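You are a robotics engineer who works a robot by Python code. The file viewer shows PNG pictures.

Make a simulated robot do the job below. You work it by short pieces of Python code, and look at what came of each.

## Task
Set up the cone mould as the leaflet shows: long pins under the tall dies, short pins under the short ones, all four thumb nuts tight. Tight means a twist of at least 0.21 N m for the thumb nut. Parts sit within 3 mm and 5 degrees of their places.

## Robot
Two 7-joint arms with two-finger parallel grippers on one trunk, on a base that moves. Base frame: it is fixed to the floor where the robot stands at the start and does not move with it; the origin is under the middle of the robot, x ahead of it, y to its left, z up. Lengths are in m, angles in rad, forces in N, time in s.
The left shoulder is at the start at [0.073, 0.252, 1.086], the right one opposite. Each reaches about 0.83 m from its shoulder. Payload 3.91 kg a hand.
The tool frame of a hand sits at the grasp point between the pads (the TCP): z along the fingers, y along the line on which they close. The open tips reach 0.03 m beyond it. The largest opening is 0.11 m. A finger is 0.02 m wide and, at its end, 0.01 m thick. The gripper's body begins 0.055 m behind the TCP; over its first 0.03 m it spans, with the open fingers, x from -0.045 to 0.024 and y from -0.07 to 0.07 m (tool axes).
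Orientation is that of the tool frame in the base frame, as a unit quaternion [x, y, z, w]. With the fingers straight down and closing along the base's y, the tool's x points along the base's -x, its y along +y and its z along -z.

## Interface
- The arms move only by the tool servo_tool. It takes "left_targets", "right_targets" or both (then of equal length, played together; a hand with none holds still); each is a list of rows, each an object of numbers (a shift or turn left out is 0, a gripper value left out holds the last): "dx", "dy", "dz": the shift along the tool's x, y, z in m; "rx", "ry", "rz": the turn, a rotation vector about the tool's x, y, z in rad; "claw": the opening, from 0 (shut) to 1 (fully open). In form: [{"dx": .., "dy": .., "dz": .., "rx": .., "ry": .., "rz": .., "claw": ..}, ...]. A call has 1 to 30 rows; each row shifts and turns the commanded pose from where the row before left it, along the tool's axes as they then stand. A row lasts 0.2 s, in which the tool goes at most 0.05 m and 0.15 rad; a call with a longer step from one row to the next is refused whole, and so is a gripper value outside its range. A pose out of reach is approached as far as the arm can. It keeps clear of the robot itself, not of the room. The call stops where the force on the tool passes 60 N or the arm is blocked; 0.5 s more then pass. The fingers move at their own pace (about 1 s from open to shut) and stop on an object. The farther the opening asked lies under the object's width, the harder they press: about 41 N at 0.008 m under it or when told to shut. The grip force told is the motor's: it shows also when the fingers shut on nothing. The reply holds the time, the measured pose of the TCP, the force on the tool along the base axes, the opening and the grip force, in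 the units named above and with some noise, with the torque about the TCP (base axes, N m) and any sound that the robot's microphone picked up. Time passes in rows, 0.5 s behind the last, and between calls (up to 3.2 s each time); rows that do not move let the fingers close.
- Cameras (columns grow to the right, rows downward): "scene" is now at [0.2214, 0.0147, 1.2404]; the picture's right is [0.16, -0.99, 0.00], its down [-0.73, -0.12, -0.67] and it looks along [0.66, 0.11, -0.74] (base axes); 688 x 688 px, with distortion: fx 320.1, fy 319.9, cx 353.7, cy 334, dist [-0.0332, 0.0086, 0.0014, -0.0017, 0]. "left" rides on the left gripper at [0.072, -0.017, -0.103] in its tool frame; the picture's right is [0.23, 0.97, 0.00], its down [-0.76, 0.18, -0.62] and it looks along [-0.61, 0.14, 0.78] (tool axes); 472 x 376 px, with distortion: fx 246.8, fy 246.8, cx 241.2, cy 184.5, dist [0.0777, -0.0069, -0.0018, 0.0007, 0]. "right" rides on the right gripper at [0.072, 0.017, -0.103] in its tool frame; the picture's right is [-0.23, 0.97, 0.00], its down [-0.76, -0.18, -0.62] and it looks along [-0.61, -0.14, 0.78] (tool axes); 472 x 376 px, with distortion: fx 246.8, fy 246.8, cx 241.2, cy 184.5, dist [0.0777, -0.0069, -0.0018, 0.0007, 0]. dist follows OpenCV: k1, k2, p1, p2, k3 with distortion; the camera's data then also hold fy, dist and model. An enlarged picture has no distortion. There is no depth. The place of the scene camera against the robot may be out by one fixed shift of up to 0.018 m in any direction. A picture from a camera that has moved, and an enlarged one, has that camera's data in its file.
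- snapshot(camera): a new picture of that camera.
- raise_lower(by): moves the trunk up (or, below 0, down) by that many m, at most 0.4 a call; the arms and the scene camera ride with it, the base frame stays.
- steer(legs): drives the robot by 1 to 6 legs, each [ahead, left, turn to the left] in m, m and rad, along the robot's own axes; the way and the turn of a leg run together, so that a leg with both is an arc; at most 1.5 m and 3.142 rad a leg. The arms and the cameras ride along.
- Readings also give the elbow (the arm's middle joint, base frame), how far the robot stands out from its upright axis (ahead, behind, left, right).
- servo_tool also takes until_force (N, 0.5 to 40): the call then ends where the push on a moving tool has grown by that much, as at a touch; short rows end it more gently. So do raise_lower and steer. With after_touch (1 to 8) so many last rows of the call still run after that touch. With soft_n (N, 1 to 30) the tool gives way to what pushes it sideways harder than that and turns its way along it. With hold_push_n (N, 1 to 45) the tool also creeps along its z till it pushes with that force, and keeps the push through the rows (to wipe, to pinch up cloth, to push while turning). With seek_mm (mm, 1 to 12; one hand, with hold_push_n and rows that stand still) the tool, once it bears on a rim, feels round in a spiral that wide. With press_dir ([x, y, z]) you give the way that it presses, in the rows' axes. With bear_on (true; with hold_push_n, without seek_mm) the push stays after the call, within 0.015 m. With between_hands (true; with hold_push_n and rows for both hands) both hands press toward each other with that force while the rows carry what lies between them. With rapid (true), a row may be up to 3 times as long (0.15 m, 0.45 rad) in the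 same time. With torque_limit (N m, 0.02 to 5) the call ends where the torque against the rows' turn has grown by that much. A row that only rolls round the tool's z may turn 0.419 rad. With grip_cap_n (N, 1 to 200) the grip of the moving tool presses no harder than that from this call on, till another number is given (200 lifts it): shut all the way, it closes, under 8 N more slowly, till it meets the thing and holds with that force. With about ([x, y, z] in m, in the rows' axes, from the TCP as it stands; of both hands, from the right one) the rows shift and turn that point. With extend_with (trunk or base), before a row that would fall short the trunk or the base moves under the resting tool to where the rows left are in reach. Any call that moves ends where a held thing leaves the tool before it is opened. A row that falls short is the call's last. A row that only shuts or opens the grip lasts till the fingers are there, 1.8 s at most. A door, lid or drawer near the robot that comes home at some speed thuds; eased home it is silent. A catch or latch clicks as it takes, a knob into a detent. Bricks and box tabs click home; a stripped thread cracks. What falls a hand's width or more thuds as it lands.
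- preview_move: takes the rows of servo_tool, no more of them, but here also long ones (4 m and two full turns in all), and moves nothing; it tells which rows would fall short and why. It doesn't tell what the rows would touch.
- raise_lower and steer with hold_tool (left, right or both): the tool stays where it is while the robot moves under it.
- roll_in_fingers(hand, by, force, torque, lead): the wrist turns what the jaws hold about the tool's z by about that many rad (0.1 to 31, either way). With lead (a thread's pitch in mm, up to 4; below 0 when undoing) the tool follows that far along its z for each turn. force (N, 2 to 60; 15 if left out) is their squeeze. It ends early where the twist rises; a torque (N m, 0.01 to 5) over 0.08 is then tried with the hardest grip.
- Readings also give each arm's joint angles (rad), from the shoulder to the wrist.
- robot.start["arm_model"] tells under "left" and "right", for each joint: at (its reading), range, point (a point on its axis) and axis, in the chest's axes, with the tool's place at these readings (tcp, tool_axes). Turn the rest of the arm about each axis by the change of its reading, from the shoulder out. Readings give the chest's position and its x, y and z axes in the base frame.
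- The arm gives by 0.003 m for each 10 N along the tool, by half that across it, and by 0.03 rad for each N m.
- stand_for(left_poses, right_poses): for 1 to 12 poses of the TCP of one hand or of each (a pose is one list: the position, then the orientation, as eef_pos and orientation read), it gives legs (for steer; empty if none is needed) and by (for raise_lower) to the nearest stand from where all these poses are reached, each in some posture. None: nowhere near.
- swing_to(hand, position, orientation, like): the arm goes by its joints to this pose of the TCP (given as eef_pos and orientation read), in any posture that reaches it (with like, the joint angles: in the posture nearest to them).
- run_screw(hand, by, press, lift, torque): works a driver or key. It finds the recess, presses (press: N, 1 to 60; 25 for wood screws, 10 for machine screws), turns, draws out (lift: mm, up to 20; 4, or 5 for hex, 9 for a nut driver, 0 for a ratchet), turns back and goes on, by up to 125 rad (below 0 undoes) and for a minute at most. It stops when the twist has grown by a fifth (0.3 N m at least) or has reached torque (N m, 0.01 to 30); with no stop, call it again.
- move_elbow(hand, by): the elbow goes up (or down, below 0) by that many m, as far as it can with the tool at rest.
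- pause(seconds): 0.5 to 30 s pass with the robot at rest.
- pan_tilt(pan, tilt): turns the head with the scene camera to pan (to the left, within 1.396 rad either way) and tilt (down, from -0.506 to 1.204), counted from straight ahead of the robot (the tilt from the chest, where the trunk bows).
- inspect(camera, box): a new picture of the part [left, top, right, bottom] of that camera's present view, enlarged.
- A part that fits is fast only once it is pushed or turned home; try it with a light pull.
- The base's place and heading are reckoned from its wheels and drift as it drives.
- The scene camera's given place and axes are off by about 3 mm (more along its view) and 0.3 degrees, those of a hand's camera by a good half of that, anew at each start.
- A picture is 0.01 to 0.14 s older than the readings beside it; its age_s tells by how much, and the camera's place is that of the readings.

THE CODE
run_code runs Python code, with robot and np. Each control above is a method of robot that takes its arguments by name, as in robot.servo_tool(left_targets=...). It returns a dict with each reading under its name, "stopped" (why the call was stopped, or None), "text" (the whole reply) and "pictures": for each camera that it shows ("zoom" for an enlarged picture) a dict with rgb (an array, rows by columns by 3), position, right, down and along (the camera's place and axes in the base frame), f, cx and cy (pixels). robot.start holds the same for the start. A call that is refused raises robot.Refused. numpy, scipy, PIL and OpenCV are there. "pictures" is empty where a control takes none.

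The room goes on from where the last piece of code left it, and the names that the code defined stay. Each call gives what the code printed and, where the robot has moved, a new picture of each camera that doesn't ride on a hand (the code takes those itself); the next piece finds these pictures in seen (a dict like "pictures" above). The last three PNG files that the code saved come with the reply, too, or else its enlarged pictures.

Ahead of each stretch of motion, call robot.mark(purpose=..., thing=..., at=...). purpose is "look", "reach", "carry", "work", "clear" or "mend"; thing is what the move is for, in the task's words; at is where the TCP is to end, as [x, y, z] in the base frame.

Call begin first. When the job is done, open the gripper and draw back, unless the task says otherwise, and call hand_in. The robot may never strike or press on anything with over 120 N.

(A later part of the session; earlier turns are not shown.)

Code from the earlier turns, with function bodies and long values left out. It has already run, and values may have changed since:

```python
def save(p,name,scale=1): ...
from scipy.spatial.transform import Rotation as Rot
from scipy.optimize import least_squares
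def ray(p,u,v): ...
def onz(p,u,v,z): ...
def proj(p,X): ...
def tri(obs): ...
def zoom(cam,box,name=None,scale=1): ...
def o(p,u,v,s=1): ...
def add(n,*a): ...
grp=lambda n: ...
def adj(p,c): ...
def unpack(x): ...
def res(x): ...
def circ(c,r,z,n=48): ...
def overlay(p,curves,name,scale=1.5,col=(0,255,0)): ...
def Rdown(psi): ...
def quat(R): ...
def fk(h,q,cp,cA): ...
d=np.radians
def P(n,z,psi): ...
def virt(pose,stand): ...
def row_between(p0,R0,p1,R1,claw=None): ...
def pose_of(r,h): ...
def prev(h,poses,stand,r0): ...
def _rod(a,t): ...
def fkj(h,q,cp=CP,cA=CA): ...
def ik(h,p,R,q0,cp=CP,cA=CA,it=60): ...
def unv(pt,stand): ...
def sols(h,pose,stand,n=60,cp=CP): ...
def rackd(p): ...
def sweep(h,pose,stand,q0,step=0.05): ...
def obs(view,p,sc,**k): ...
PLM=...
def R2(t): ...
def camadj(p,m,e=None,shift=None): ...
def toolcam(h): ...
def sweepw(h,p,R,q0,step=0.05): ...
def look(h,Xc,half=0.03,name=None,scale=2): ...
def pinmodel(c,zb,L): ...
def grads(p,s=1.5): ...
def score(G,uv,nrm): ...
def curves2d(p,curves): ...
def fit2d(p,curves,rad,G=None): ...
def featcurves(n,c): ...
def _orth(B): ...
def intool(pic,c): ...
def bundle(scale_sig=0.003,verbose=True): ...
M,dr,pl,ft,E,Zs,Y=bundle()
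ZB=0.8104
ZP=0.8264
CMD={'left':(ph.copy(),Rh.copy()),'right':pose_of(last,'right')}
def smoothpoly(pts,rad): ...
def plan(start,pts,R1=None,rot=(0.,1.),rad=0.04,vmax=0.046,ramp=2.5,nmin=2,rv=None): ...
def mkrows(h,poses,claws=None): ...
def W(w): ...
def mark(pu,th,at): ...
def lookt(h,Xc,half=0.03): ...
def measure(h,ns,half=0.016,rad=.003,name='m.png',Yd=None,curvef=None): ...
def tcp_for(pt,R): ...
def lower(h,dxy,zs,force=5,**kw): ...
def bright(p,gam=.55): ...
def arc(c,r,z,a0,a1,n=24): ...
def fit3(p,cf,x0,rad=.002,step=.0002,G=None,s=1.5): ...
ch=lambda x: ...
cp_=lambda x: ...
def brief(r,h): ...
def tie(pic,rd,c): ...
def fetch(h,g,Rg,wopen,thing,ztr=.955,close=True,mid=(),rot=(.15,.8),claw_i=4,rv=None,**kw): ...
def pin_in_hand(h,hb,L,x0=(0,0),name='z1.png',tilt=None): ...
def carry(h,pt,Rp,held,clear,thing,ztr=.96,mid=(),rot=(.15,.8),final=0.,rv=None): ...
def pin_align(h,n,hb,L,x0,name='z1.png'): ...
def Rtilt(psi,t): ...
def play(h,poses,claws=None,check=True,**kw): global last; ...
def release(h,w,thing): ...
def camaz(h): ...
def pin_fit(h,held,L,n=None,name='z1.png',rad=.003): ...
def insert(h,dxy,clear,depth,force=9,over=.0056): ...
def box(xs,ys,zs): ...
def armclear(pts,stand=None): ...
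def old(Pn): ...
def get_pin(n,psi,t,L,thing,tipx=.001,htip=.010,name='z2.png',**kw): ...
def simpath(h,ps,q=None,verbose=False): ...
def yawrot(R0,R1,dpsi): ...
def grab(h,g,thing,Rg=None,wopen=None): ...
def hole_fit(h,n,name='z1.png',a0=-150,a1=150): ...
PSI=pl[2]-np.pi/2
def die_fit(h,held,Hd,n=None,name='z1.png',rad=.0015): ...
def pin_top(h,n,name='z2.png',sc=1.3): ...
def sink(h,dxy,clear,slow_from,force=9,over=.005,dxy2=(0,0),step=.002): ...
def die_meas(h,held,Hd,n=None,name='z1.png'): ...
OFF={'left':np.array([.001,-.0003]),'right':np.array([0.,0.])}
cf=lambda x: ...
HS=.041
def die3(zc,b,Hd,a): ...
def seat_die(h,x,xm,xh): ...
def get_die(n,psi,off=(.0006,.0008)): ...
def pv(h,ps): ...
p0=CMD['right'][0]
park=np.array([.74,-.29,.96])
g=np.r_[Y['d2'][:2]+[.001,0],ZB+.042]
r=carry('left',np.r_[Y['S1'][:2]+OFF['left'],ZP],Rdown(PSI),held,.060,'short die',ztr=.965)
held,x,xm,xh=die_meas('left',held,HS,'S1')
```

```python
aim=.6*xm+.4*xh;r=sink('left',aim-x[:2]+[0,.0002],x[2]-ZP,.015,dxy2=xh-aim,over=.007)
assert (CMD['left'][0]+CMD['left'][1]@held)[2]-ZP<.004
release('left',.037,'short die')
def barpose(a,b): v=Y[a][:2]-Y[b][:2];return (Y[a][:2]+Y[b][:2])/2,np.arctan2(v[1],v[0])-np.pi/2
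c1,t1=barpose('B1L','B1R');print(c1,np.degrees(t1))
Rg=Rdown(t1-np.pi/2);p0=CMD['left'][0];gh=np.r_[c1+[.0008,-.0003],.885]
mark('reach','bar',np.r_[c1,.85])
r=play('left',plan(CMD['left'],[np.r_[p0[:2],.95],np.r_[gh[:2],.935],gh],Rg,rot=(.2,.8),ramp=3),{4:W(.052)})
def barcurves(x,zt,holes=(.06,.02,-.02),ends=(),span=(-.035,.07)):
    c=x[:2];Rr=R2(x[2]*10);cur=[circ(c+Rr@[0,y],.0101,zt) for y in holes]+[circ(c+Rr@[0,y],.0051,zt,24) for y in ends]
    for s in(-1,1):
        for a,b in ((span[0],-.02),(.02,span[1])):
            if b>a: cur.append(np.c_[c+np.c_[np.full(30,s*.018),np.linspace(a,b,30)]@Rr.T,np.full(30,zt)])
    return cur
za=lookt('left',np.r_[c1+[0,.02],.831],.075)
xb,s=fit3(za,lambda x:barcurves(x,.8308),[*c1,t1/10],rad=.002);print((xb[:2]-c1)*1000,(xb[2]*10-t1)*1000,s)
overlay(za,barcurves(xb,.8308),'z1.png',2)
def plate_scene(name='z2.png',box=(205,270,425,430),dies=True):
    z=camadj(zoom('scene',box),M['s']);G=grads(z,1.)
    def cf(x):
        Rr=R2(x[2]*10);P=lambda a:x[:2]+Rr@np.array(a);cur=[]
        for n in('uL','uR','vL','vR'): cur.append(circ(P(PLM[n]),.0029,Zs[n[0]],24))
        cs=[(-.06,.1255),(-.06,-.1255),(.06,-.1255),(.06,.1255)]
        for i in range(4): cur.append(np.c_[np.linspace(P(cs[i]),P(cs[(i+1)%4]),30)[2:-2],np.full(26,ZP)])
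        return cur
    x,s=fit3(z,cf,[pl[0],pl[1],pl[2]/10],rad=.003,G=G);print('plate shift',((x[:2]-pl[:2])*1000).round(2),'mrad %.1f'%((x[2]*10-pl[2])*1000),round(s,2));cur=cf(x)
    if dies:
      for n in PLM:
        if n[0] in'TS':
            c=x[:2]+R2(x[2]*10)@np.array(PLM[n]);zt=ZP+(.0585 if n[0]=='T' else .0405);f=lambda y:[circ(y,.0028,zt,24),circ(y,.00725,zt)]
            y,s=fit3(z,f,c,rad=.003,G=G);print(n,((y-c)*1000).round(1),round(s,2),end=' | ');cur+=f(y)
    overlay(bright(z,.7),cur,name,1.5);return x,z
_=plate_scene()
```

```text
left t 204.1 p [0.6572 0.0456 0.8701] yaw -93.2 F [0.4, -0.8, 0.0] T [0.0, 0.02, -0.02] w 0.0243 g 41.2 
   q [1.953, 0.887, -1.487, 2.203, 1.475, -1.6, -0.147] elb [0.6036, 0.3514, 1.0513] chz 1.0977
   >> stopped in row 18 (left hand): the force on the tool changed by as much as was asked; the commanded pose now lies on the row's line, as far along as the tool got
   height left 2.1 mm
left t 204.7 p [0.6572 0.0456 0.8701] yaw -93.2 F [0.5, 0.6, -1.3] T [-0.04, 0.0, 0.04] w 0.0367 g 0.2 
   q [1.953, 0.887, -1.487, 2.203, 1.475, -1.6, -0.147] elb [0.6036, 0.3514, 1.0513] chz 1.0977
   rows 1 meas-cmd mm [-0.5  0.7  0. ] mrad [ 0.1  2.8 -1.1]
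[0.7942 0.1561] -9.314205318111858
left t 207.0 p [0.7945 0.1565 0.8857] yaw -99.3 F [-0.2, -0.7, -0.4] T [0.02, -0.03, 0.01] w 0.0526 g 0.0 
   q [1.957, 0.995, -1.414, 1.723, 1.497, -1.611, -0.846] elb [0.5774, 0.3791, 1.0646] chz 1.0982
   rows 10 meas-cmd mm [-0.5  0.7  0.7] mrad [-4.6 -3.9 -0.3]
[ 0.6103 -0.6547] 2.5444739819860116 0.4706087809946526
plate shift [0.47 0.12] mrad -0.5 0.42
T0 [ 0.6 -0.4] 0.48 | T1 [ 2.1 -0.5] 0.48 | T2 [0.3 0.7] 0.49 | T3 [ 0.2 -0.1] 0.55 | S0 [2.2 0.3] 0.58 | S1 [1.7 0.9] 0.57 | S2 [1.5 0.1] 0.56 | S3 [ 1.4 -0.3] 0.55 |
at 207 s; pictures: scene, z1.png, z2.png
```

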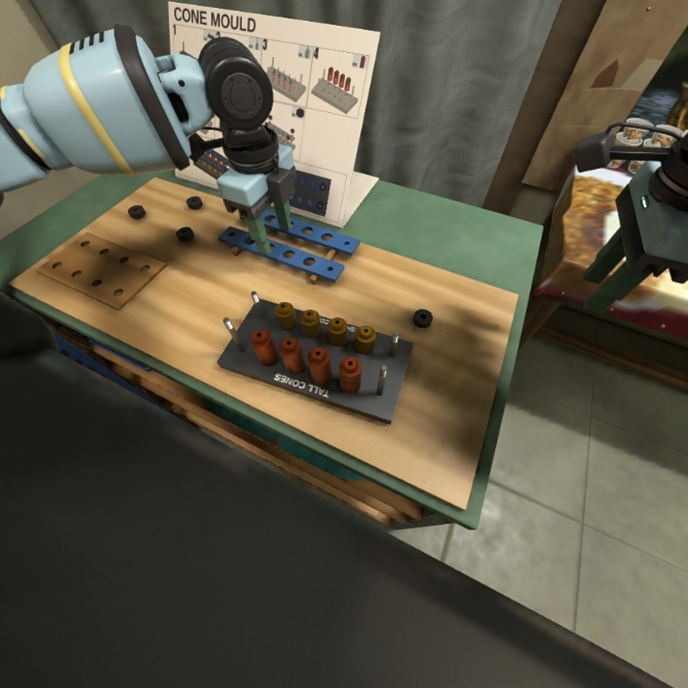

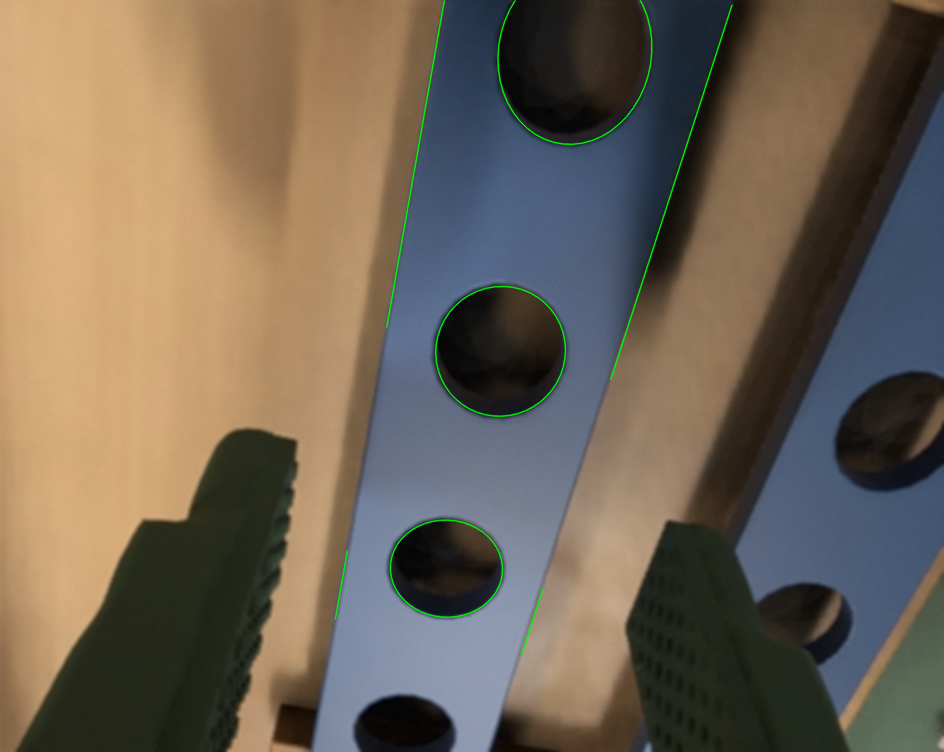

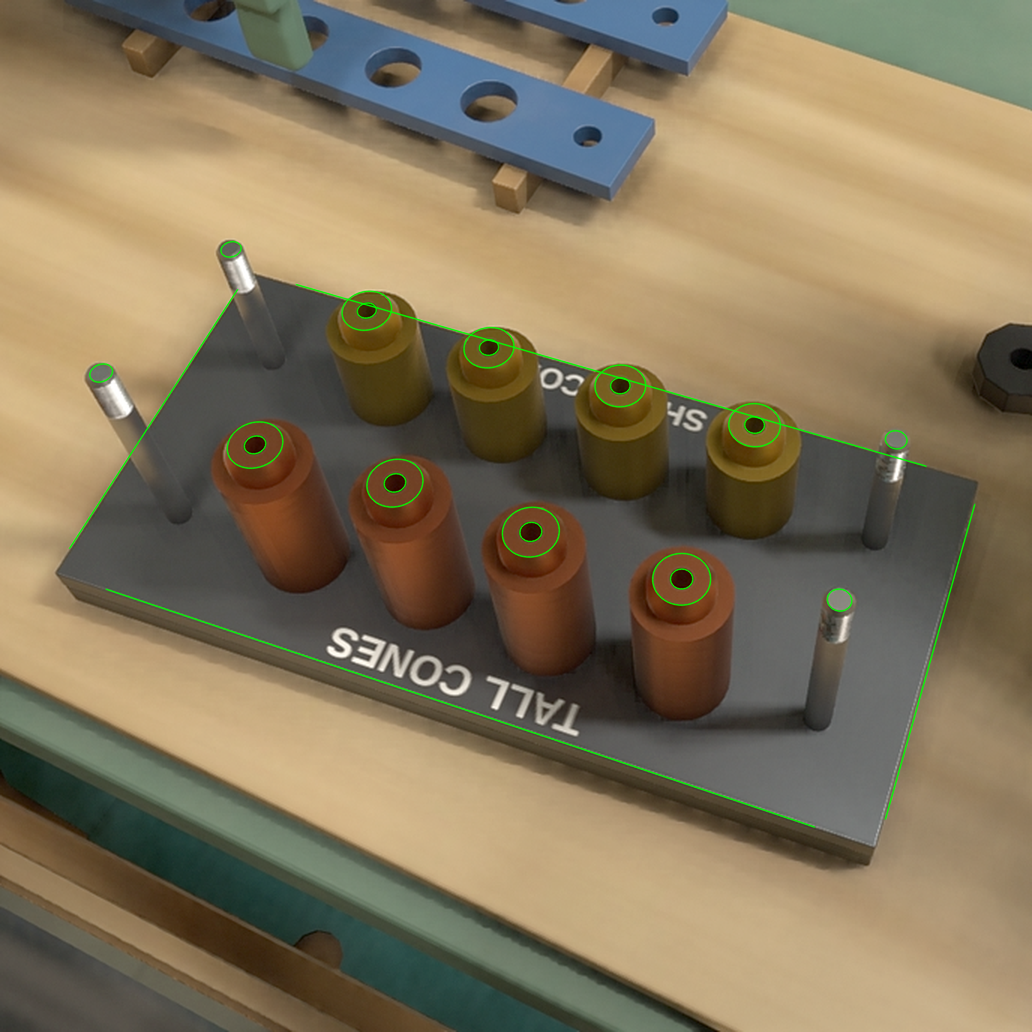

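```python
Rg=Rdown(xb[2]*10-np.pi/2);g=np.r_[xb[:2],.8308+.019]
r=grab('left',g,'bar',Rg);assert .032<r['left_gripper_width']<.037 and not r['stopped']
def bar_in_hand(h,held,name='z1.png',free=False):
    p,R=CMD[h];c=p+R@held;th=np.arctan2(R[1,0],R[0,0])-np.pi/2
    za=lookt(h,c+np.r_[R[:2,0]*.012,0],.085);G=grads(za,1.)
    cf=lambda x:barcurves(x,x[3],holes=(.02,-.02),span=(-.04,.06))+[arc(x[:2]+R2(x[2]*10)@[0,.06],.0101,x[3],200,340)]
    x,s=fit3(za,cf,[*c[:2],th/10,c[2]],rad=.002,G=G);hn=R.T@(np.r_[x[:2],x[3]]-p)
    print('bar top centre in tool',(hn*1000).round(2),'yaw rel. tool mrad %.1f'%((x[2]*10-th)*1000),round(s,2));overlay(bright(za,.8),cf(x),name,1.6);return hn,x
held,x=bar_in_hand('left',np.array([0,0,.019]),'z2.png')
cS=pl[:2]+R2(pl[2])@[.03,0]
heldb=np.array([held[0],held[1],.019+.008])
r=carry('left',np.r_[cS+[.0013,-.0003],Zs['v']],Rdown(PSI),heldb,.010,'bar',ztr=.94,final=.022,rot=(.2,.7))
held,x=bar_in_hand('left',held)
save(robot.snapshot(camera='left')['pictures']['left'],'l.png',2)
zoom('scene',[205,240,425,420],'z3.png',1.5);
```

```text
left t 209.1 p [0.7937 0.1548 0.8484] yaw -99.3 F [0.8, -1.0, 0.7] T [-0.03, 0.0, -0.06] w 0.0357 g 40.4 
   q [1.937, 0.993, -1.478, 1.717, 1.471, -1.527, -0.845] elb [0.5787, 0.3769, 1.0532] chz 1.0957
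   rows 6 meas-cmd mm [-1.1 -0.6 -1.4] mrad [-4.6 -3.9 -2.9]
bar top centre in tool [ 0.59 -0.22 18.57] yaw rel. tool mrad 0.5 0.58
left t 211.5 p [0.6575 0.0238 0.9176] yaw -93.2 F [0.4, 0.2, -2.0] T [0.0, 0.0, 0.01] w 0.0357 g 41.2 
   q [2.033, 0.812, -1.419, 2.182, 1.588, -1.681, -0.091] elb [0.6146, 0.327, 1.074] chz 1.0983
   rows 10 meas-cmd mm [ 1.  -0.8 -1.1] mrad [ 1.5  1.4 -1.1]
bar top centre in tool [ 0.2  -0.28 18.97] yaw rel. tool mrad 0.1 0.6
at 211 s; pictures: scene, z1.png, l.png, z3.png
```

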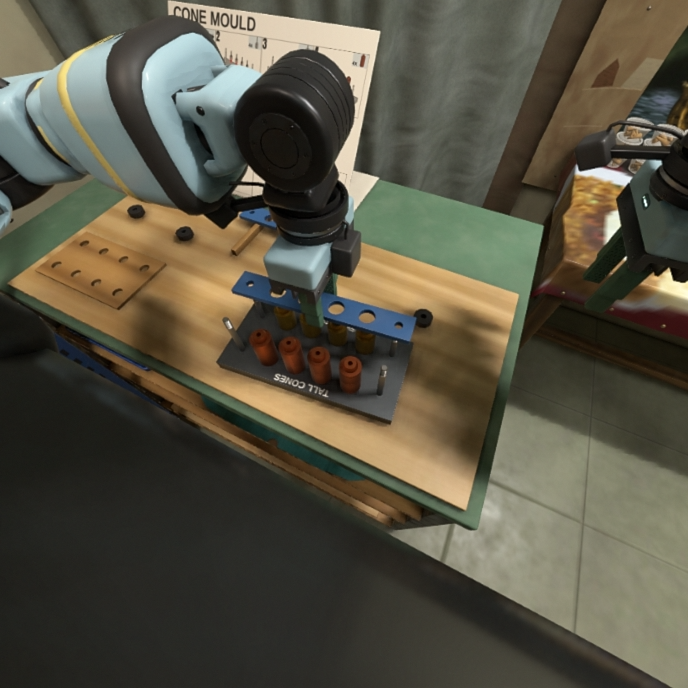

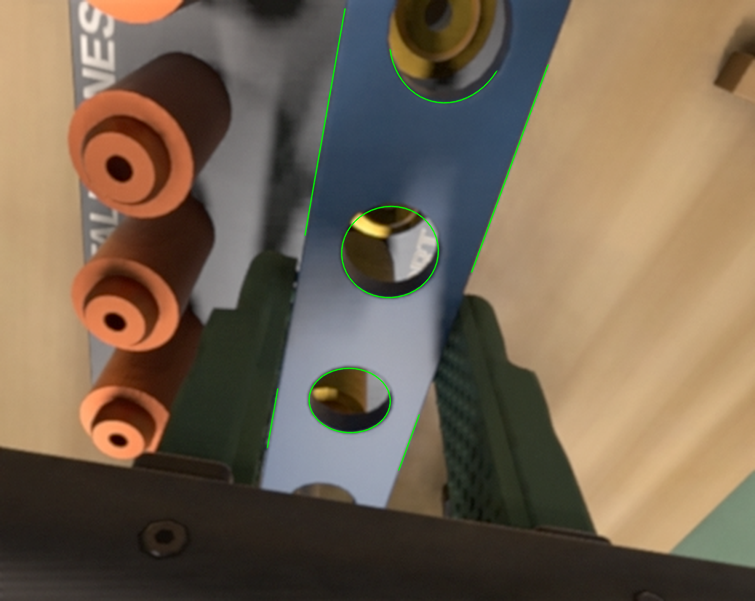

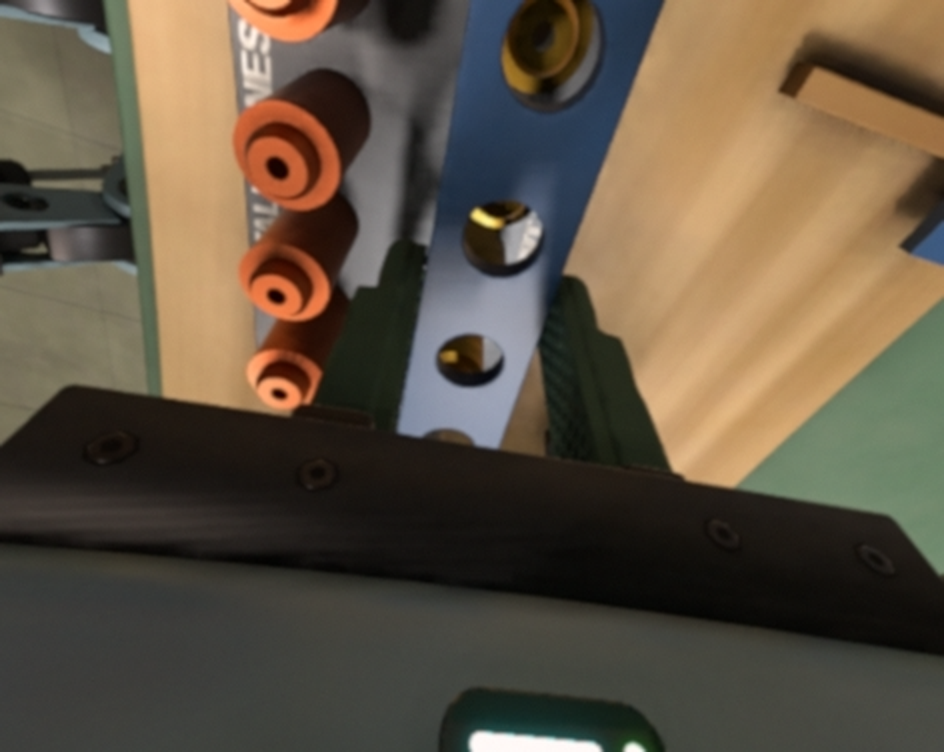

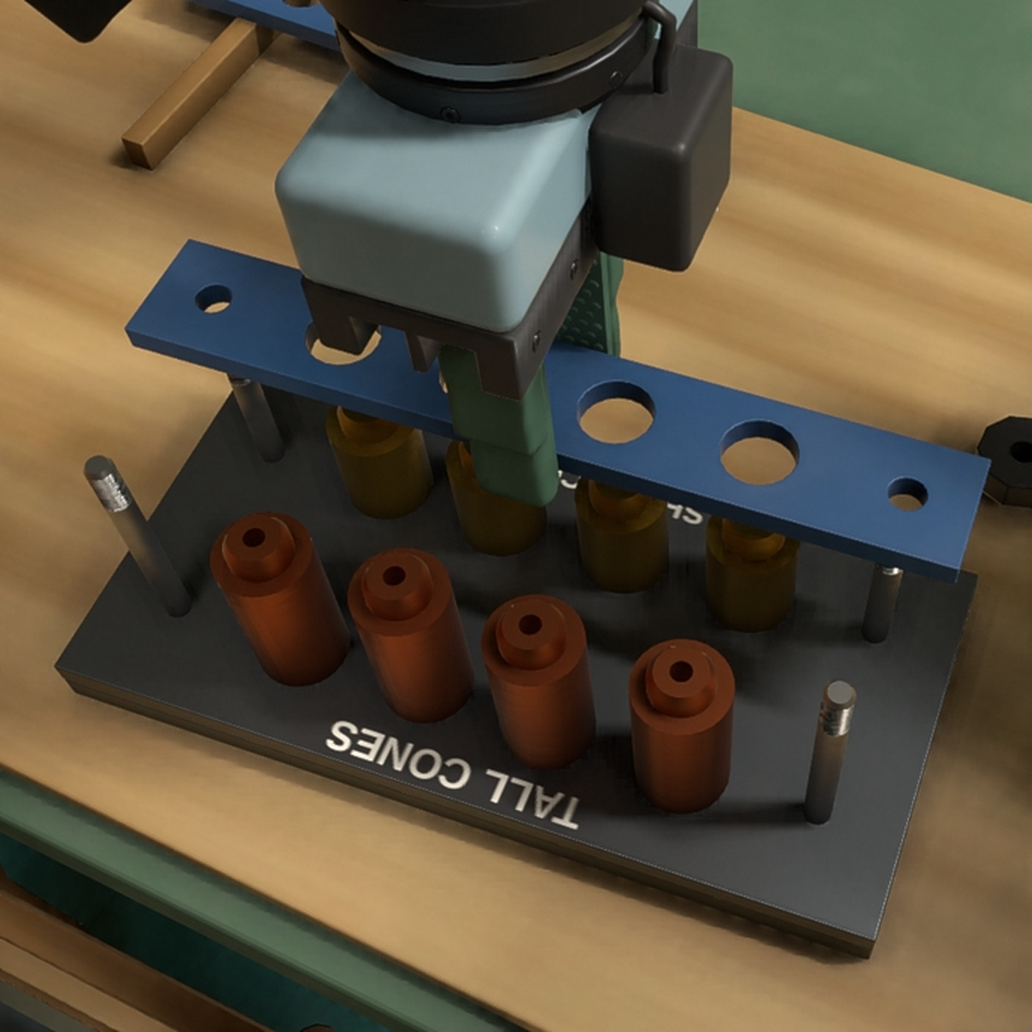

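```python
zprev=_[1]
def uvfit(pic,c,radii,G,rad=.003,a=None):
    cv=[circ(c,r_,c[2],32) for r_ in radii];dist=(c-pic['position'])@pic['along']
    off,sc=fit2d(pic,cv,rad*pic['f']/dist,G);return proj(pic,c)+off,sc
RAD={'T':(.0028,.00725),'S':(.0028,.00725),'u':(.0029,),'v':(.0029,)}
ZT={'T':ZP+.0588,'S':ZP+.0408,'u':Zs['u'],'v':Zs['v']}
def bar_align(prevpic,prev_names,scene_names,hand_names,row,x,bar_scene=(.1,-.1,-.06,-.02),box=(205,240,425,420)):
    ob=[];G=grads(prevpic,1.)
    for n in prev_names: ob.append((0,prevpic,n,*uvfit(prevpic,np.r_[Y[n][:2]+[.001,0],ZT[n[0]]],RAD[n[0]],G)))
    zs_=camadj(zoom('scene',box),M['s']);G=grads(zs_,1.)
    for n in scene_names: ob.append((1,zs_,n,*uvfit(zs_,np.r_[Y[n][:2]+[.001,0],ZT[n[0]]],RAD[n[0]],G)))
    bp=lambda y,x=x:np.r_[x[:2]+R2(x[2]*10)@[0,y],x[3]]
    for y in bar_scene: ob.append((1,zs_,y,*uvfit(zs_,bp(y),(.0051 if abs(y)>.09 else .0102,),G)))
    for n in hand_names:
        c=np.r_[Y[n][:2]+[.001,0],ZT[n[0]]];zz=lookt('left',c,.025);ob.append((2,zz,n,*uvfit(zz,c,RAD[n[0]],grads(zz))))
    pc=ob[-1][1]
    for y in(.06,.02,-.02): ob.append((2,pc,y,proj(pc,bp(y)),1.))
    ns=sorted({b[2] for b in ob if isinstance(b[2],str)})
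    def unp(v):
        Pl=v[:3];B=v[3:8];Ec=v[8:26].reshape(3,6);dz=dict(zip('TSuv',v[26:30]));D=dict(zip(ns,v[30:].reshape(-1,2)))
        pt={n:np.r_[pl[:2]+Pl[:2]+R2(pl[2]+Pl[2])@(np.array(PLM[n])+D[n]),ZT[n[0]]+dz[n[0]]] for n in ns}
        bf=lambda y:np.r_[x[:2]+B[:2]+R2(x[2]*10+B[2])@[0,y],x[3]+B[3]+B[4]*y]
        return Pl,B,Ec,dz,D,pt,bf
    def res(v):
        Pl,B,Ec,dz,D,pt,bf=unp(v);r=[]
        for k,pic,n,uv,sc in ob:
            r+=list((proj(camadj(pic,np.zeros(6),Ec[k]),pt[n] if isinstance(n,str) else bf(n))-uv)/pic['f']/(.0004 if k<2 else .001))
        r+=list(Ec[0]/np.r_[[.0015]*3,[.002]*3])+list((Ec[1]-Ec[0])/np.r_[[.001]*3,[.002]*3])+list(Ec[2]/np.r_[[.0007]*3,[.003]*3])
        r+=[dz[k]/.0005 for k in 'TSuv']+[B[4]/.005,B[3]/.001]+list(Pl/[.002,.002,.005])
        for n in ns: r+=list(D[n]/(.002 if n[0] in'TS' else .00005))
        return np.array(r)
    s=least_squares(res,np.zeros(30+2*len(ns)),x_scale=1e-3);Pl,B,Ec,dz,D,pt,bf=unp(s.x)
    print('scores',[(b[2],round(b[4],2)) for b in ob if b[4]<.4],'rms',np.sqrt(np.mean(s.fun**2)).round(2),'max',np.abs(s.fun).max().round(1),'pitch mrad %.1f'%(B[4]*1e3),'dz',{k:round(v*1e3,1) for k,v in dz.items()})
    print('dies',{n:(D[n]*1000).round(1).tolist() for n in ns if n[0] in'TS'})
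    eL=pt[row+'L']-bf(.1);eR=pt[row+'R']-bf(-.1);print('stud - hole: left',eL*1000,'right',eR*1000)
    return (eL+eR)[:2]/2,(pl[2]+Pl[2])-(x[2]*10+B[2]),-(eL+eR)[2]/2-.008
ALL=list(PLM)
dxy,dth,cl=bar_align(zprev,ALL,['T0','T1','T2','T3','uL','uR'],['T1','T2','T3','S0'],'v',x);print(dxy*1000,dth*1000,cl)
```

```text
scores [('vR', np.float64(0.36)), ('S0', np.float64(0.33))] rms 0.29 max 0.9 pitch mrad 2.5 dz {'T': np.float64(0.4), 'S': np.float64(0.0), 'u': np.float64(0.0), 'v': np.float64(0.1)}
dies {'S0': [1.7, -0.5], 'S1': [1.1, 0.2], 'S2': [1.0, -0.2], 'S3': [0.8, -0.6], 'T0': [0.3, -1.5], 'T1': [1.7, -1.1], 'T2': [-0.1, 0.1], 'T3': [-0.2, -0.4]}
stud - hole: left [ -0.4747   0.8298 -17.5823] right [ -0.5104   0.8298 -17.089 ]
[-0.4926  0.8298] -0.14610529533080202 0.009335635307765273
at 211 s; pictures: 402_zoom.png, 404_zoom.png, 406_zoom.png
```

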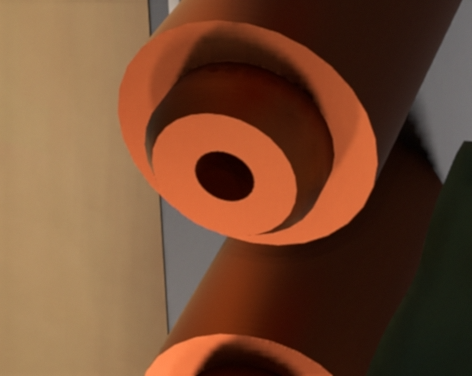

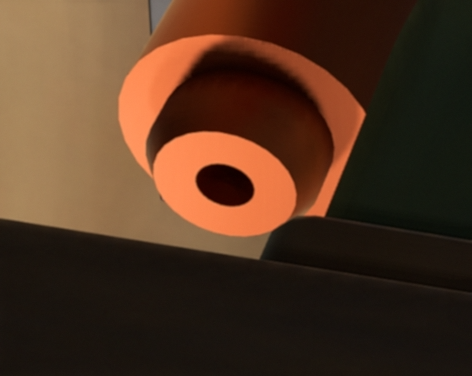

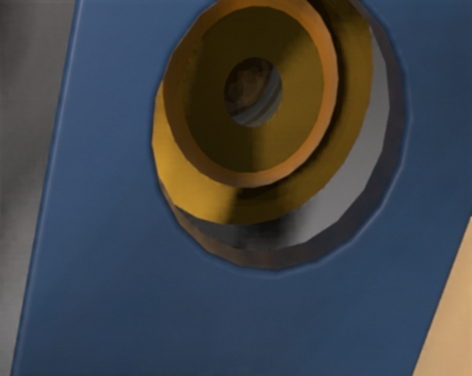

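```python
def bar_down(h,dxy,dth,cl,travel,dxy2=(0,0),force=12):
    p0,R0=CMD[h];R1=Rot.from_rotvec([0,0,dth]).as_matrix()@R0;ps=[]
    zs=list(np.arange(.003,cl-.001,.003))+list(np.arange(cl-.001,cl+travel+.0075,.002))
    for i,dz in enumerate(zs):
        f=np.clip((dz-cl-.004)/.006,0,1);ps.append((p0+np.r_[np.array(dxy)*min(1,(i+1)/2)+f*np.array(dxy2),-dz],R1))
    r=play(h,ps,until_force=force);print('   height left %.1f mm'%((r[h+'_eef_pos'][2]-(p0[2]-cl-travel))*1000));return r
mark('carry','bar',CMD['left'][0]-[0,0,.0316])
r=bar_down('left',[-.0003,.00075],0,cl,.0223,dxy2=(.0003,-.0002))
zoom('scene',[205,260,425,420],'z1.png',1.5);save(bright(lookt('left',np.r_[cS+[0,.02],ZP+.04],.07),.8),'z2.png',1.6)
```

```text
left t 215.8 p [0.6557 0.0248 0.8856] yaw -93.2 F [-0.3, 0.7, 0.3] T [-0.14, -0.01, -0.01] w 0.0357 g 40.6 
   q [1.969, 0.824, -1.45, 2.189, 1.501, -1.637, -0.099] elb [0.6119, 0.3329, 1.057] chz 1.0983
   >> stopped in row 18 (left hand): the force on the tool changed by as much as was asked; the commanded pose now lies on the row's line, as far along as the tool got
   height left -1.2 mm
at 216 s; pictures: scene, z1.png, z2.png
```

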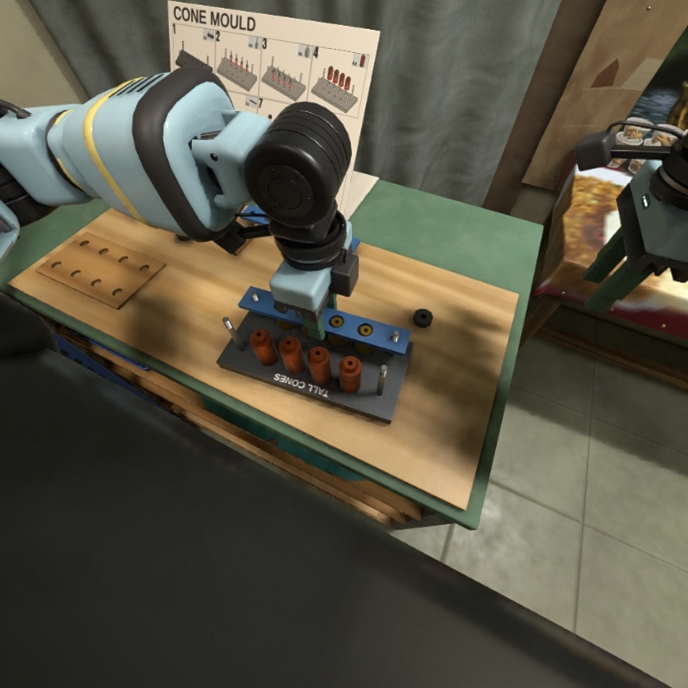

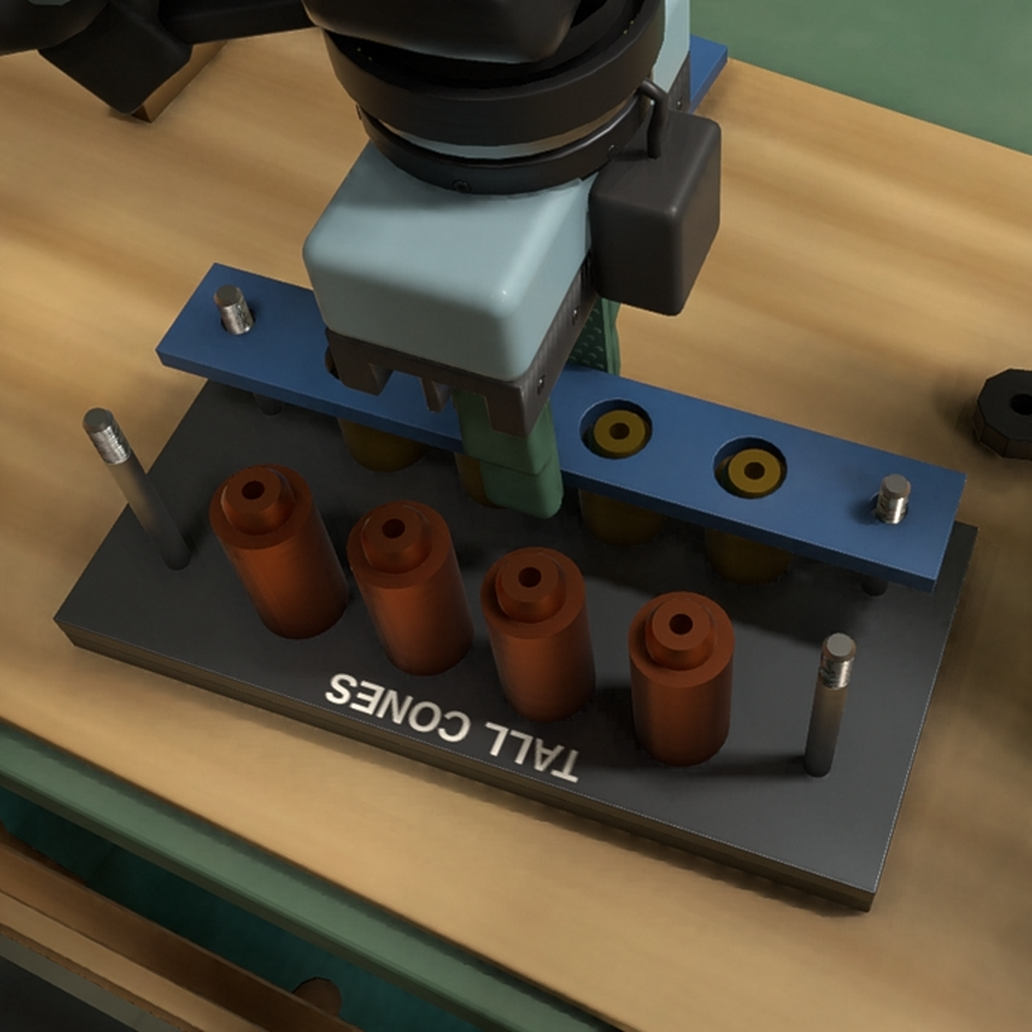

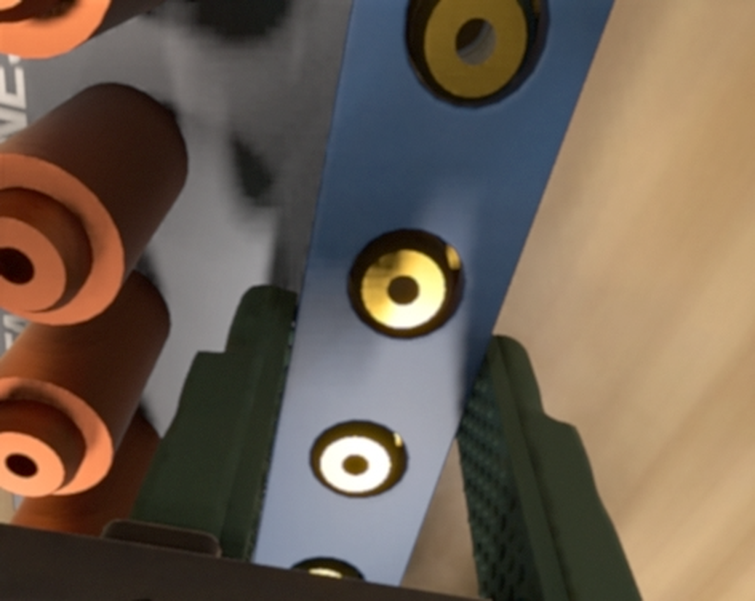

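```python
release('left',.046,'bar')
c2,t2=barpose('B2L','B2R');g=np.r_[c2+[.0007,-.0006],.8308+.019];Rg=Rdown(t2+.002-np.pi/2)
r=fetch('left',g,Rg,.052,'bar',ztr=.945);assert .032<r['left_gripper_width']<.037 and not r['stopped']
held,x=bar_in_hand('left',np.array([0,0,.019]),'z2.png')
zprev=camadj(zoom('scene',(205,270,425,430)),M['s']);save(bright(zprev,.8),'z3.png',1.5)
cT=pl[:2]+R2(pl[2])@[-.03,0]
heldb=np.array([held[0],held[1],.019+.008])
r=carry('left',np.r_[cT+[.0009,.0003],Zs['u']],Rdown(PSI),heldb,.010,'bar',ztr=.955,final=.022,rot=(.2,.7))
held,x=bar_in_hand('left',held)
```

```text
left t 216.3 p [0.6557 0.0248 0.8855] yaw -93.2 F [-0.2, 0.0, 0.3] T [0.0, 0.02, -0.02] w 0.0456 g 0.0 
   q [1.969, 0.824, -1.45, 2.189, 1.501, -1.637, -0.099] elb [0.6119, 0.3329, 1.057] chz 1.0983
   rows 1 meas-cmd mm [-0.9 -0.3 -0.1] mrad [-2.9 -2.8  0.3]
left t 219.9 p [0.8614 0.1468 0.8496] yaw -99.2 F [-0.9, -0.3, 0.3] T [-0.06, 0.03, -0.01] w 0.0355 g 41.1 
   q [1.927, 0.813, -1.435, 1.379, 1.449, -1.555, -1.004] elb [0.6123, 0.3291, 1.0477] chz 1.0988
   rows 13 meas-cmd mm [ 0.   0.4 -0.2] mrad [ 1.3 -1.5  0.2]
bar top centre in tool [ 0.34 -0.24 19.85] yaw rel. tool mrad 1.0 0.57
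left t 222.8 p [0.5955 0.0304 0.9376] yaw -93.6 F [-0.4, 0.0, -1.3] T [-0.01, 0.0, -0.05] w 0.0355 g 40.6 
   q [2.042, 0.834, -1.37, 2.381, 1.66, -1.705, 0.086] elb [0.6115, 0.3326, 1.083] chz 1.1027
   rows 13 meas-cmd mm [-0.8  1.7  0.8] mrad [-1.4  1.5 -8.2]
bar top centre in tool [ 0.2  -0.3  20.02] yaw rel. tool mrad -2.7 0.62
at 223 s; pictures: scene, z2.png, z3.png, z1.png
```

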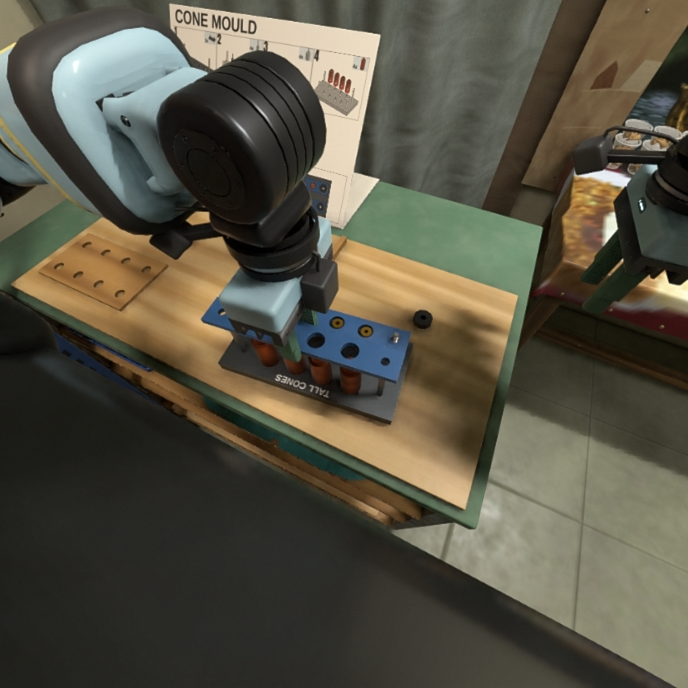

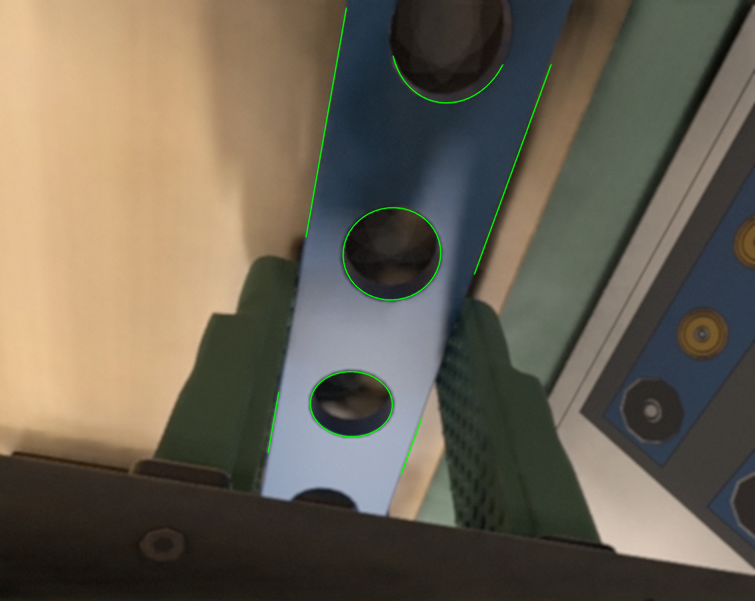

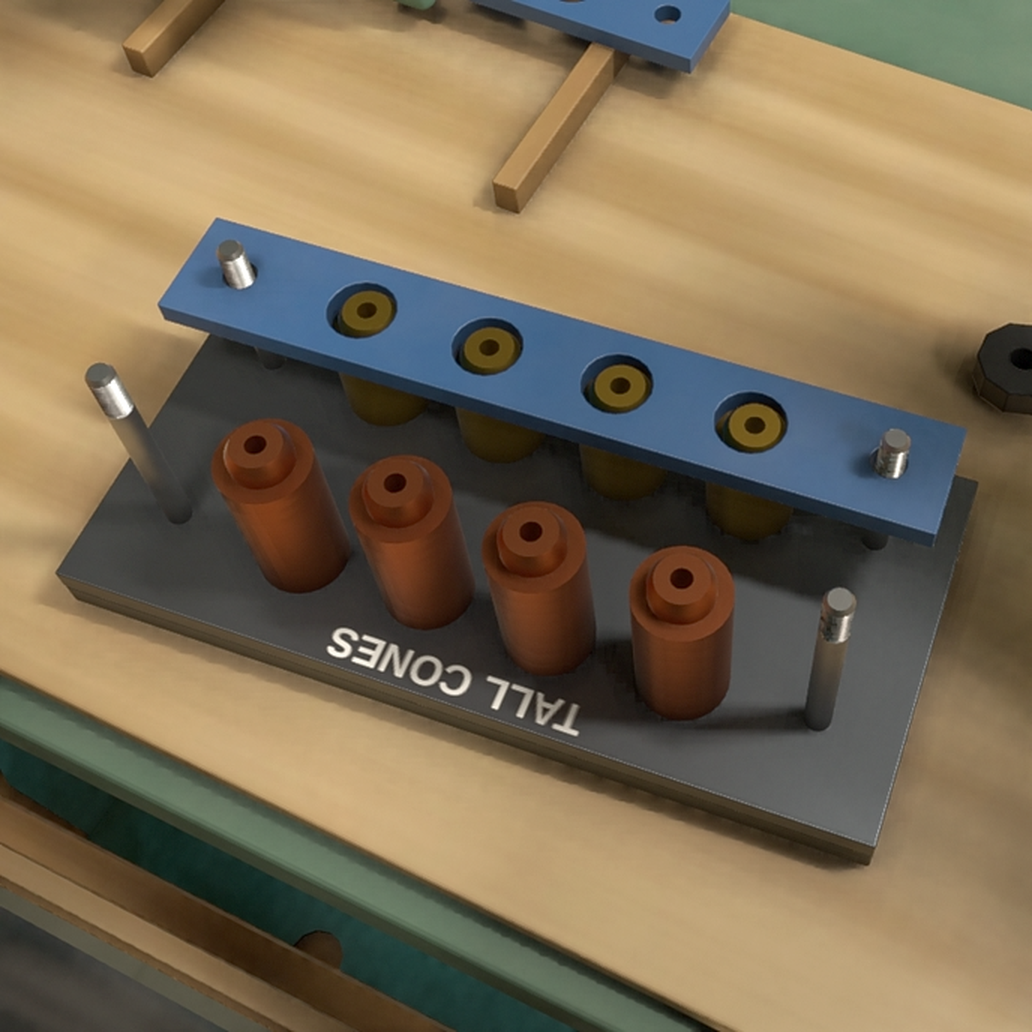

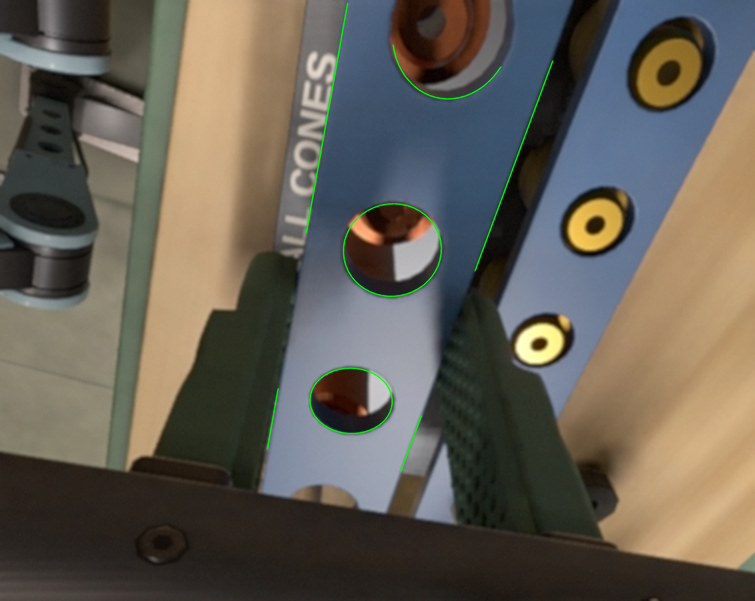

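```python
dxy,dth,cl=bar_align(zprev,ALL,['S2','S3','vR'],['S0','S1','S2','T0'],'u',x,bar_scene=(.1,-.1,-.06,-.02),box=(190,260,420,420));print(dxy*1000,dth*1000,cl)
zoom('scene',(190,260,420,420),'z1.png',1.3);
```

```text
scores [('vL', np.float64(0.38)), ('T0', np.float64(0.34))] rms 0.32 max 0.9 pitch mrad -0.9 dz {'T': np.float64(0.4), 'S': np.float64(-0.1), 'u': np.float64(0.0), 'v': np.float64(0.1)}
dies {'S0': [1.8, -0.4], 'S1': [1.3, 0.2], 'S2': [1.2, -0.3], 'S3': [0.9, -0.6], 'T0': [0.3, -1.6], 'T1': [1.7, -1.2], 'T2': [-0.2, 0.1], 'T3': [-0.3, -0.4]}
stud - hole: left [ -0.8679  -0.5899 -16.7728] right [  0.2645  -0.6556 -16.9617]
[-0.3017 -0.6227] 5.619999041969977 0.008867236342459457
at 223 s; pictures: z1.png
```

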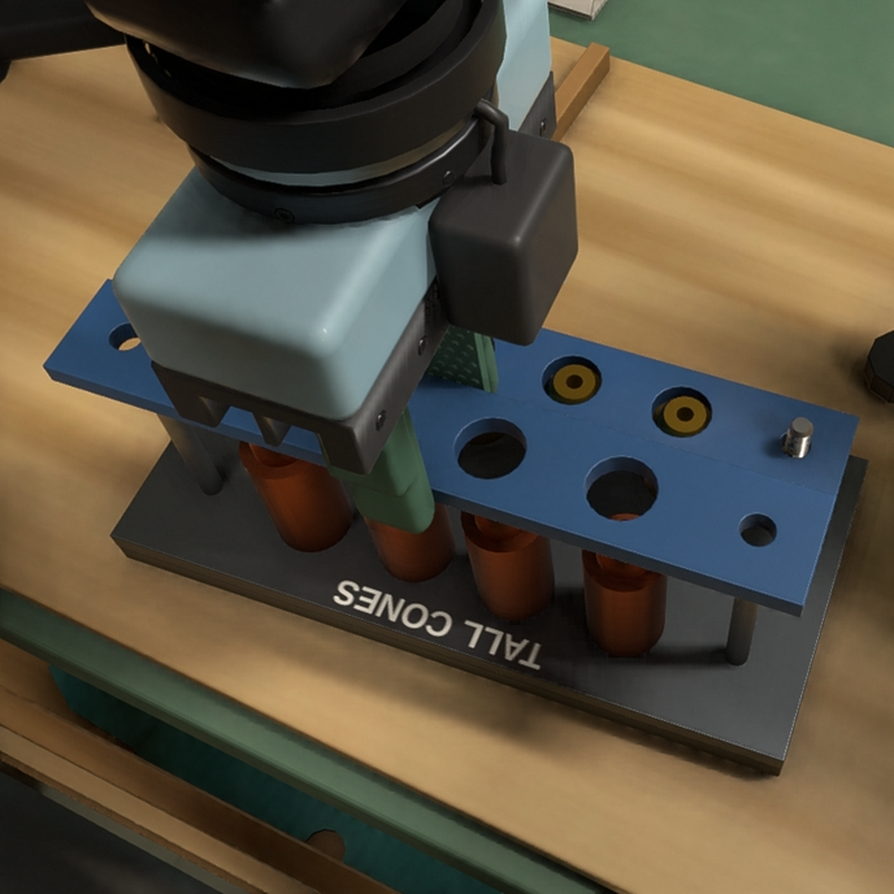

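```python
mark('carry','bar',CMD['left'][0]-[0,0,.0313])
r=bar_down('left',[-.0003,-.0006],.0056,cl,.0224,dxy2=(.0004,-.0005))
zoom('scene',[195,270,425,430],'z1.png',1.3);save(bright(lookt('left',np.r_[cT+[0,.02],ZP+.058],.07),.8),'z2.png',1.6)
```

```text
left t 226.8 p [0.5968 0.0279 0.9095] yaw -93.1 F [0.5, 1.5, 0.4] T [-0.21, 0.01, -0.03] w 0.0355 g 41.2 
   q [1.976, 0.843, -1.407, 2.386, 1.566, -1.667, 0.082] elb [0.6095, 0.3394, 1.0652] chz 1.1027
   >> stopped in row 17 (left hand): the force on the tool changed by as much as was asked; the commanded pose now lies on the row's line, as far along as the tool got
   height left 3.7 mm
at 227 s; pictures: scene, z1.png, z2.png
```

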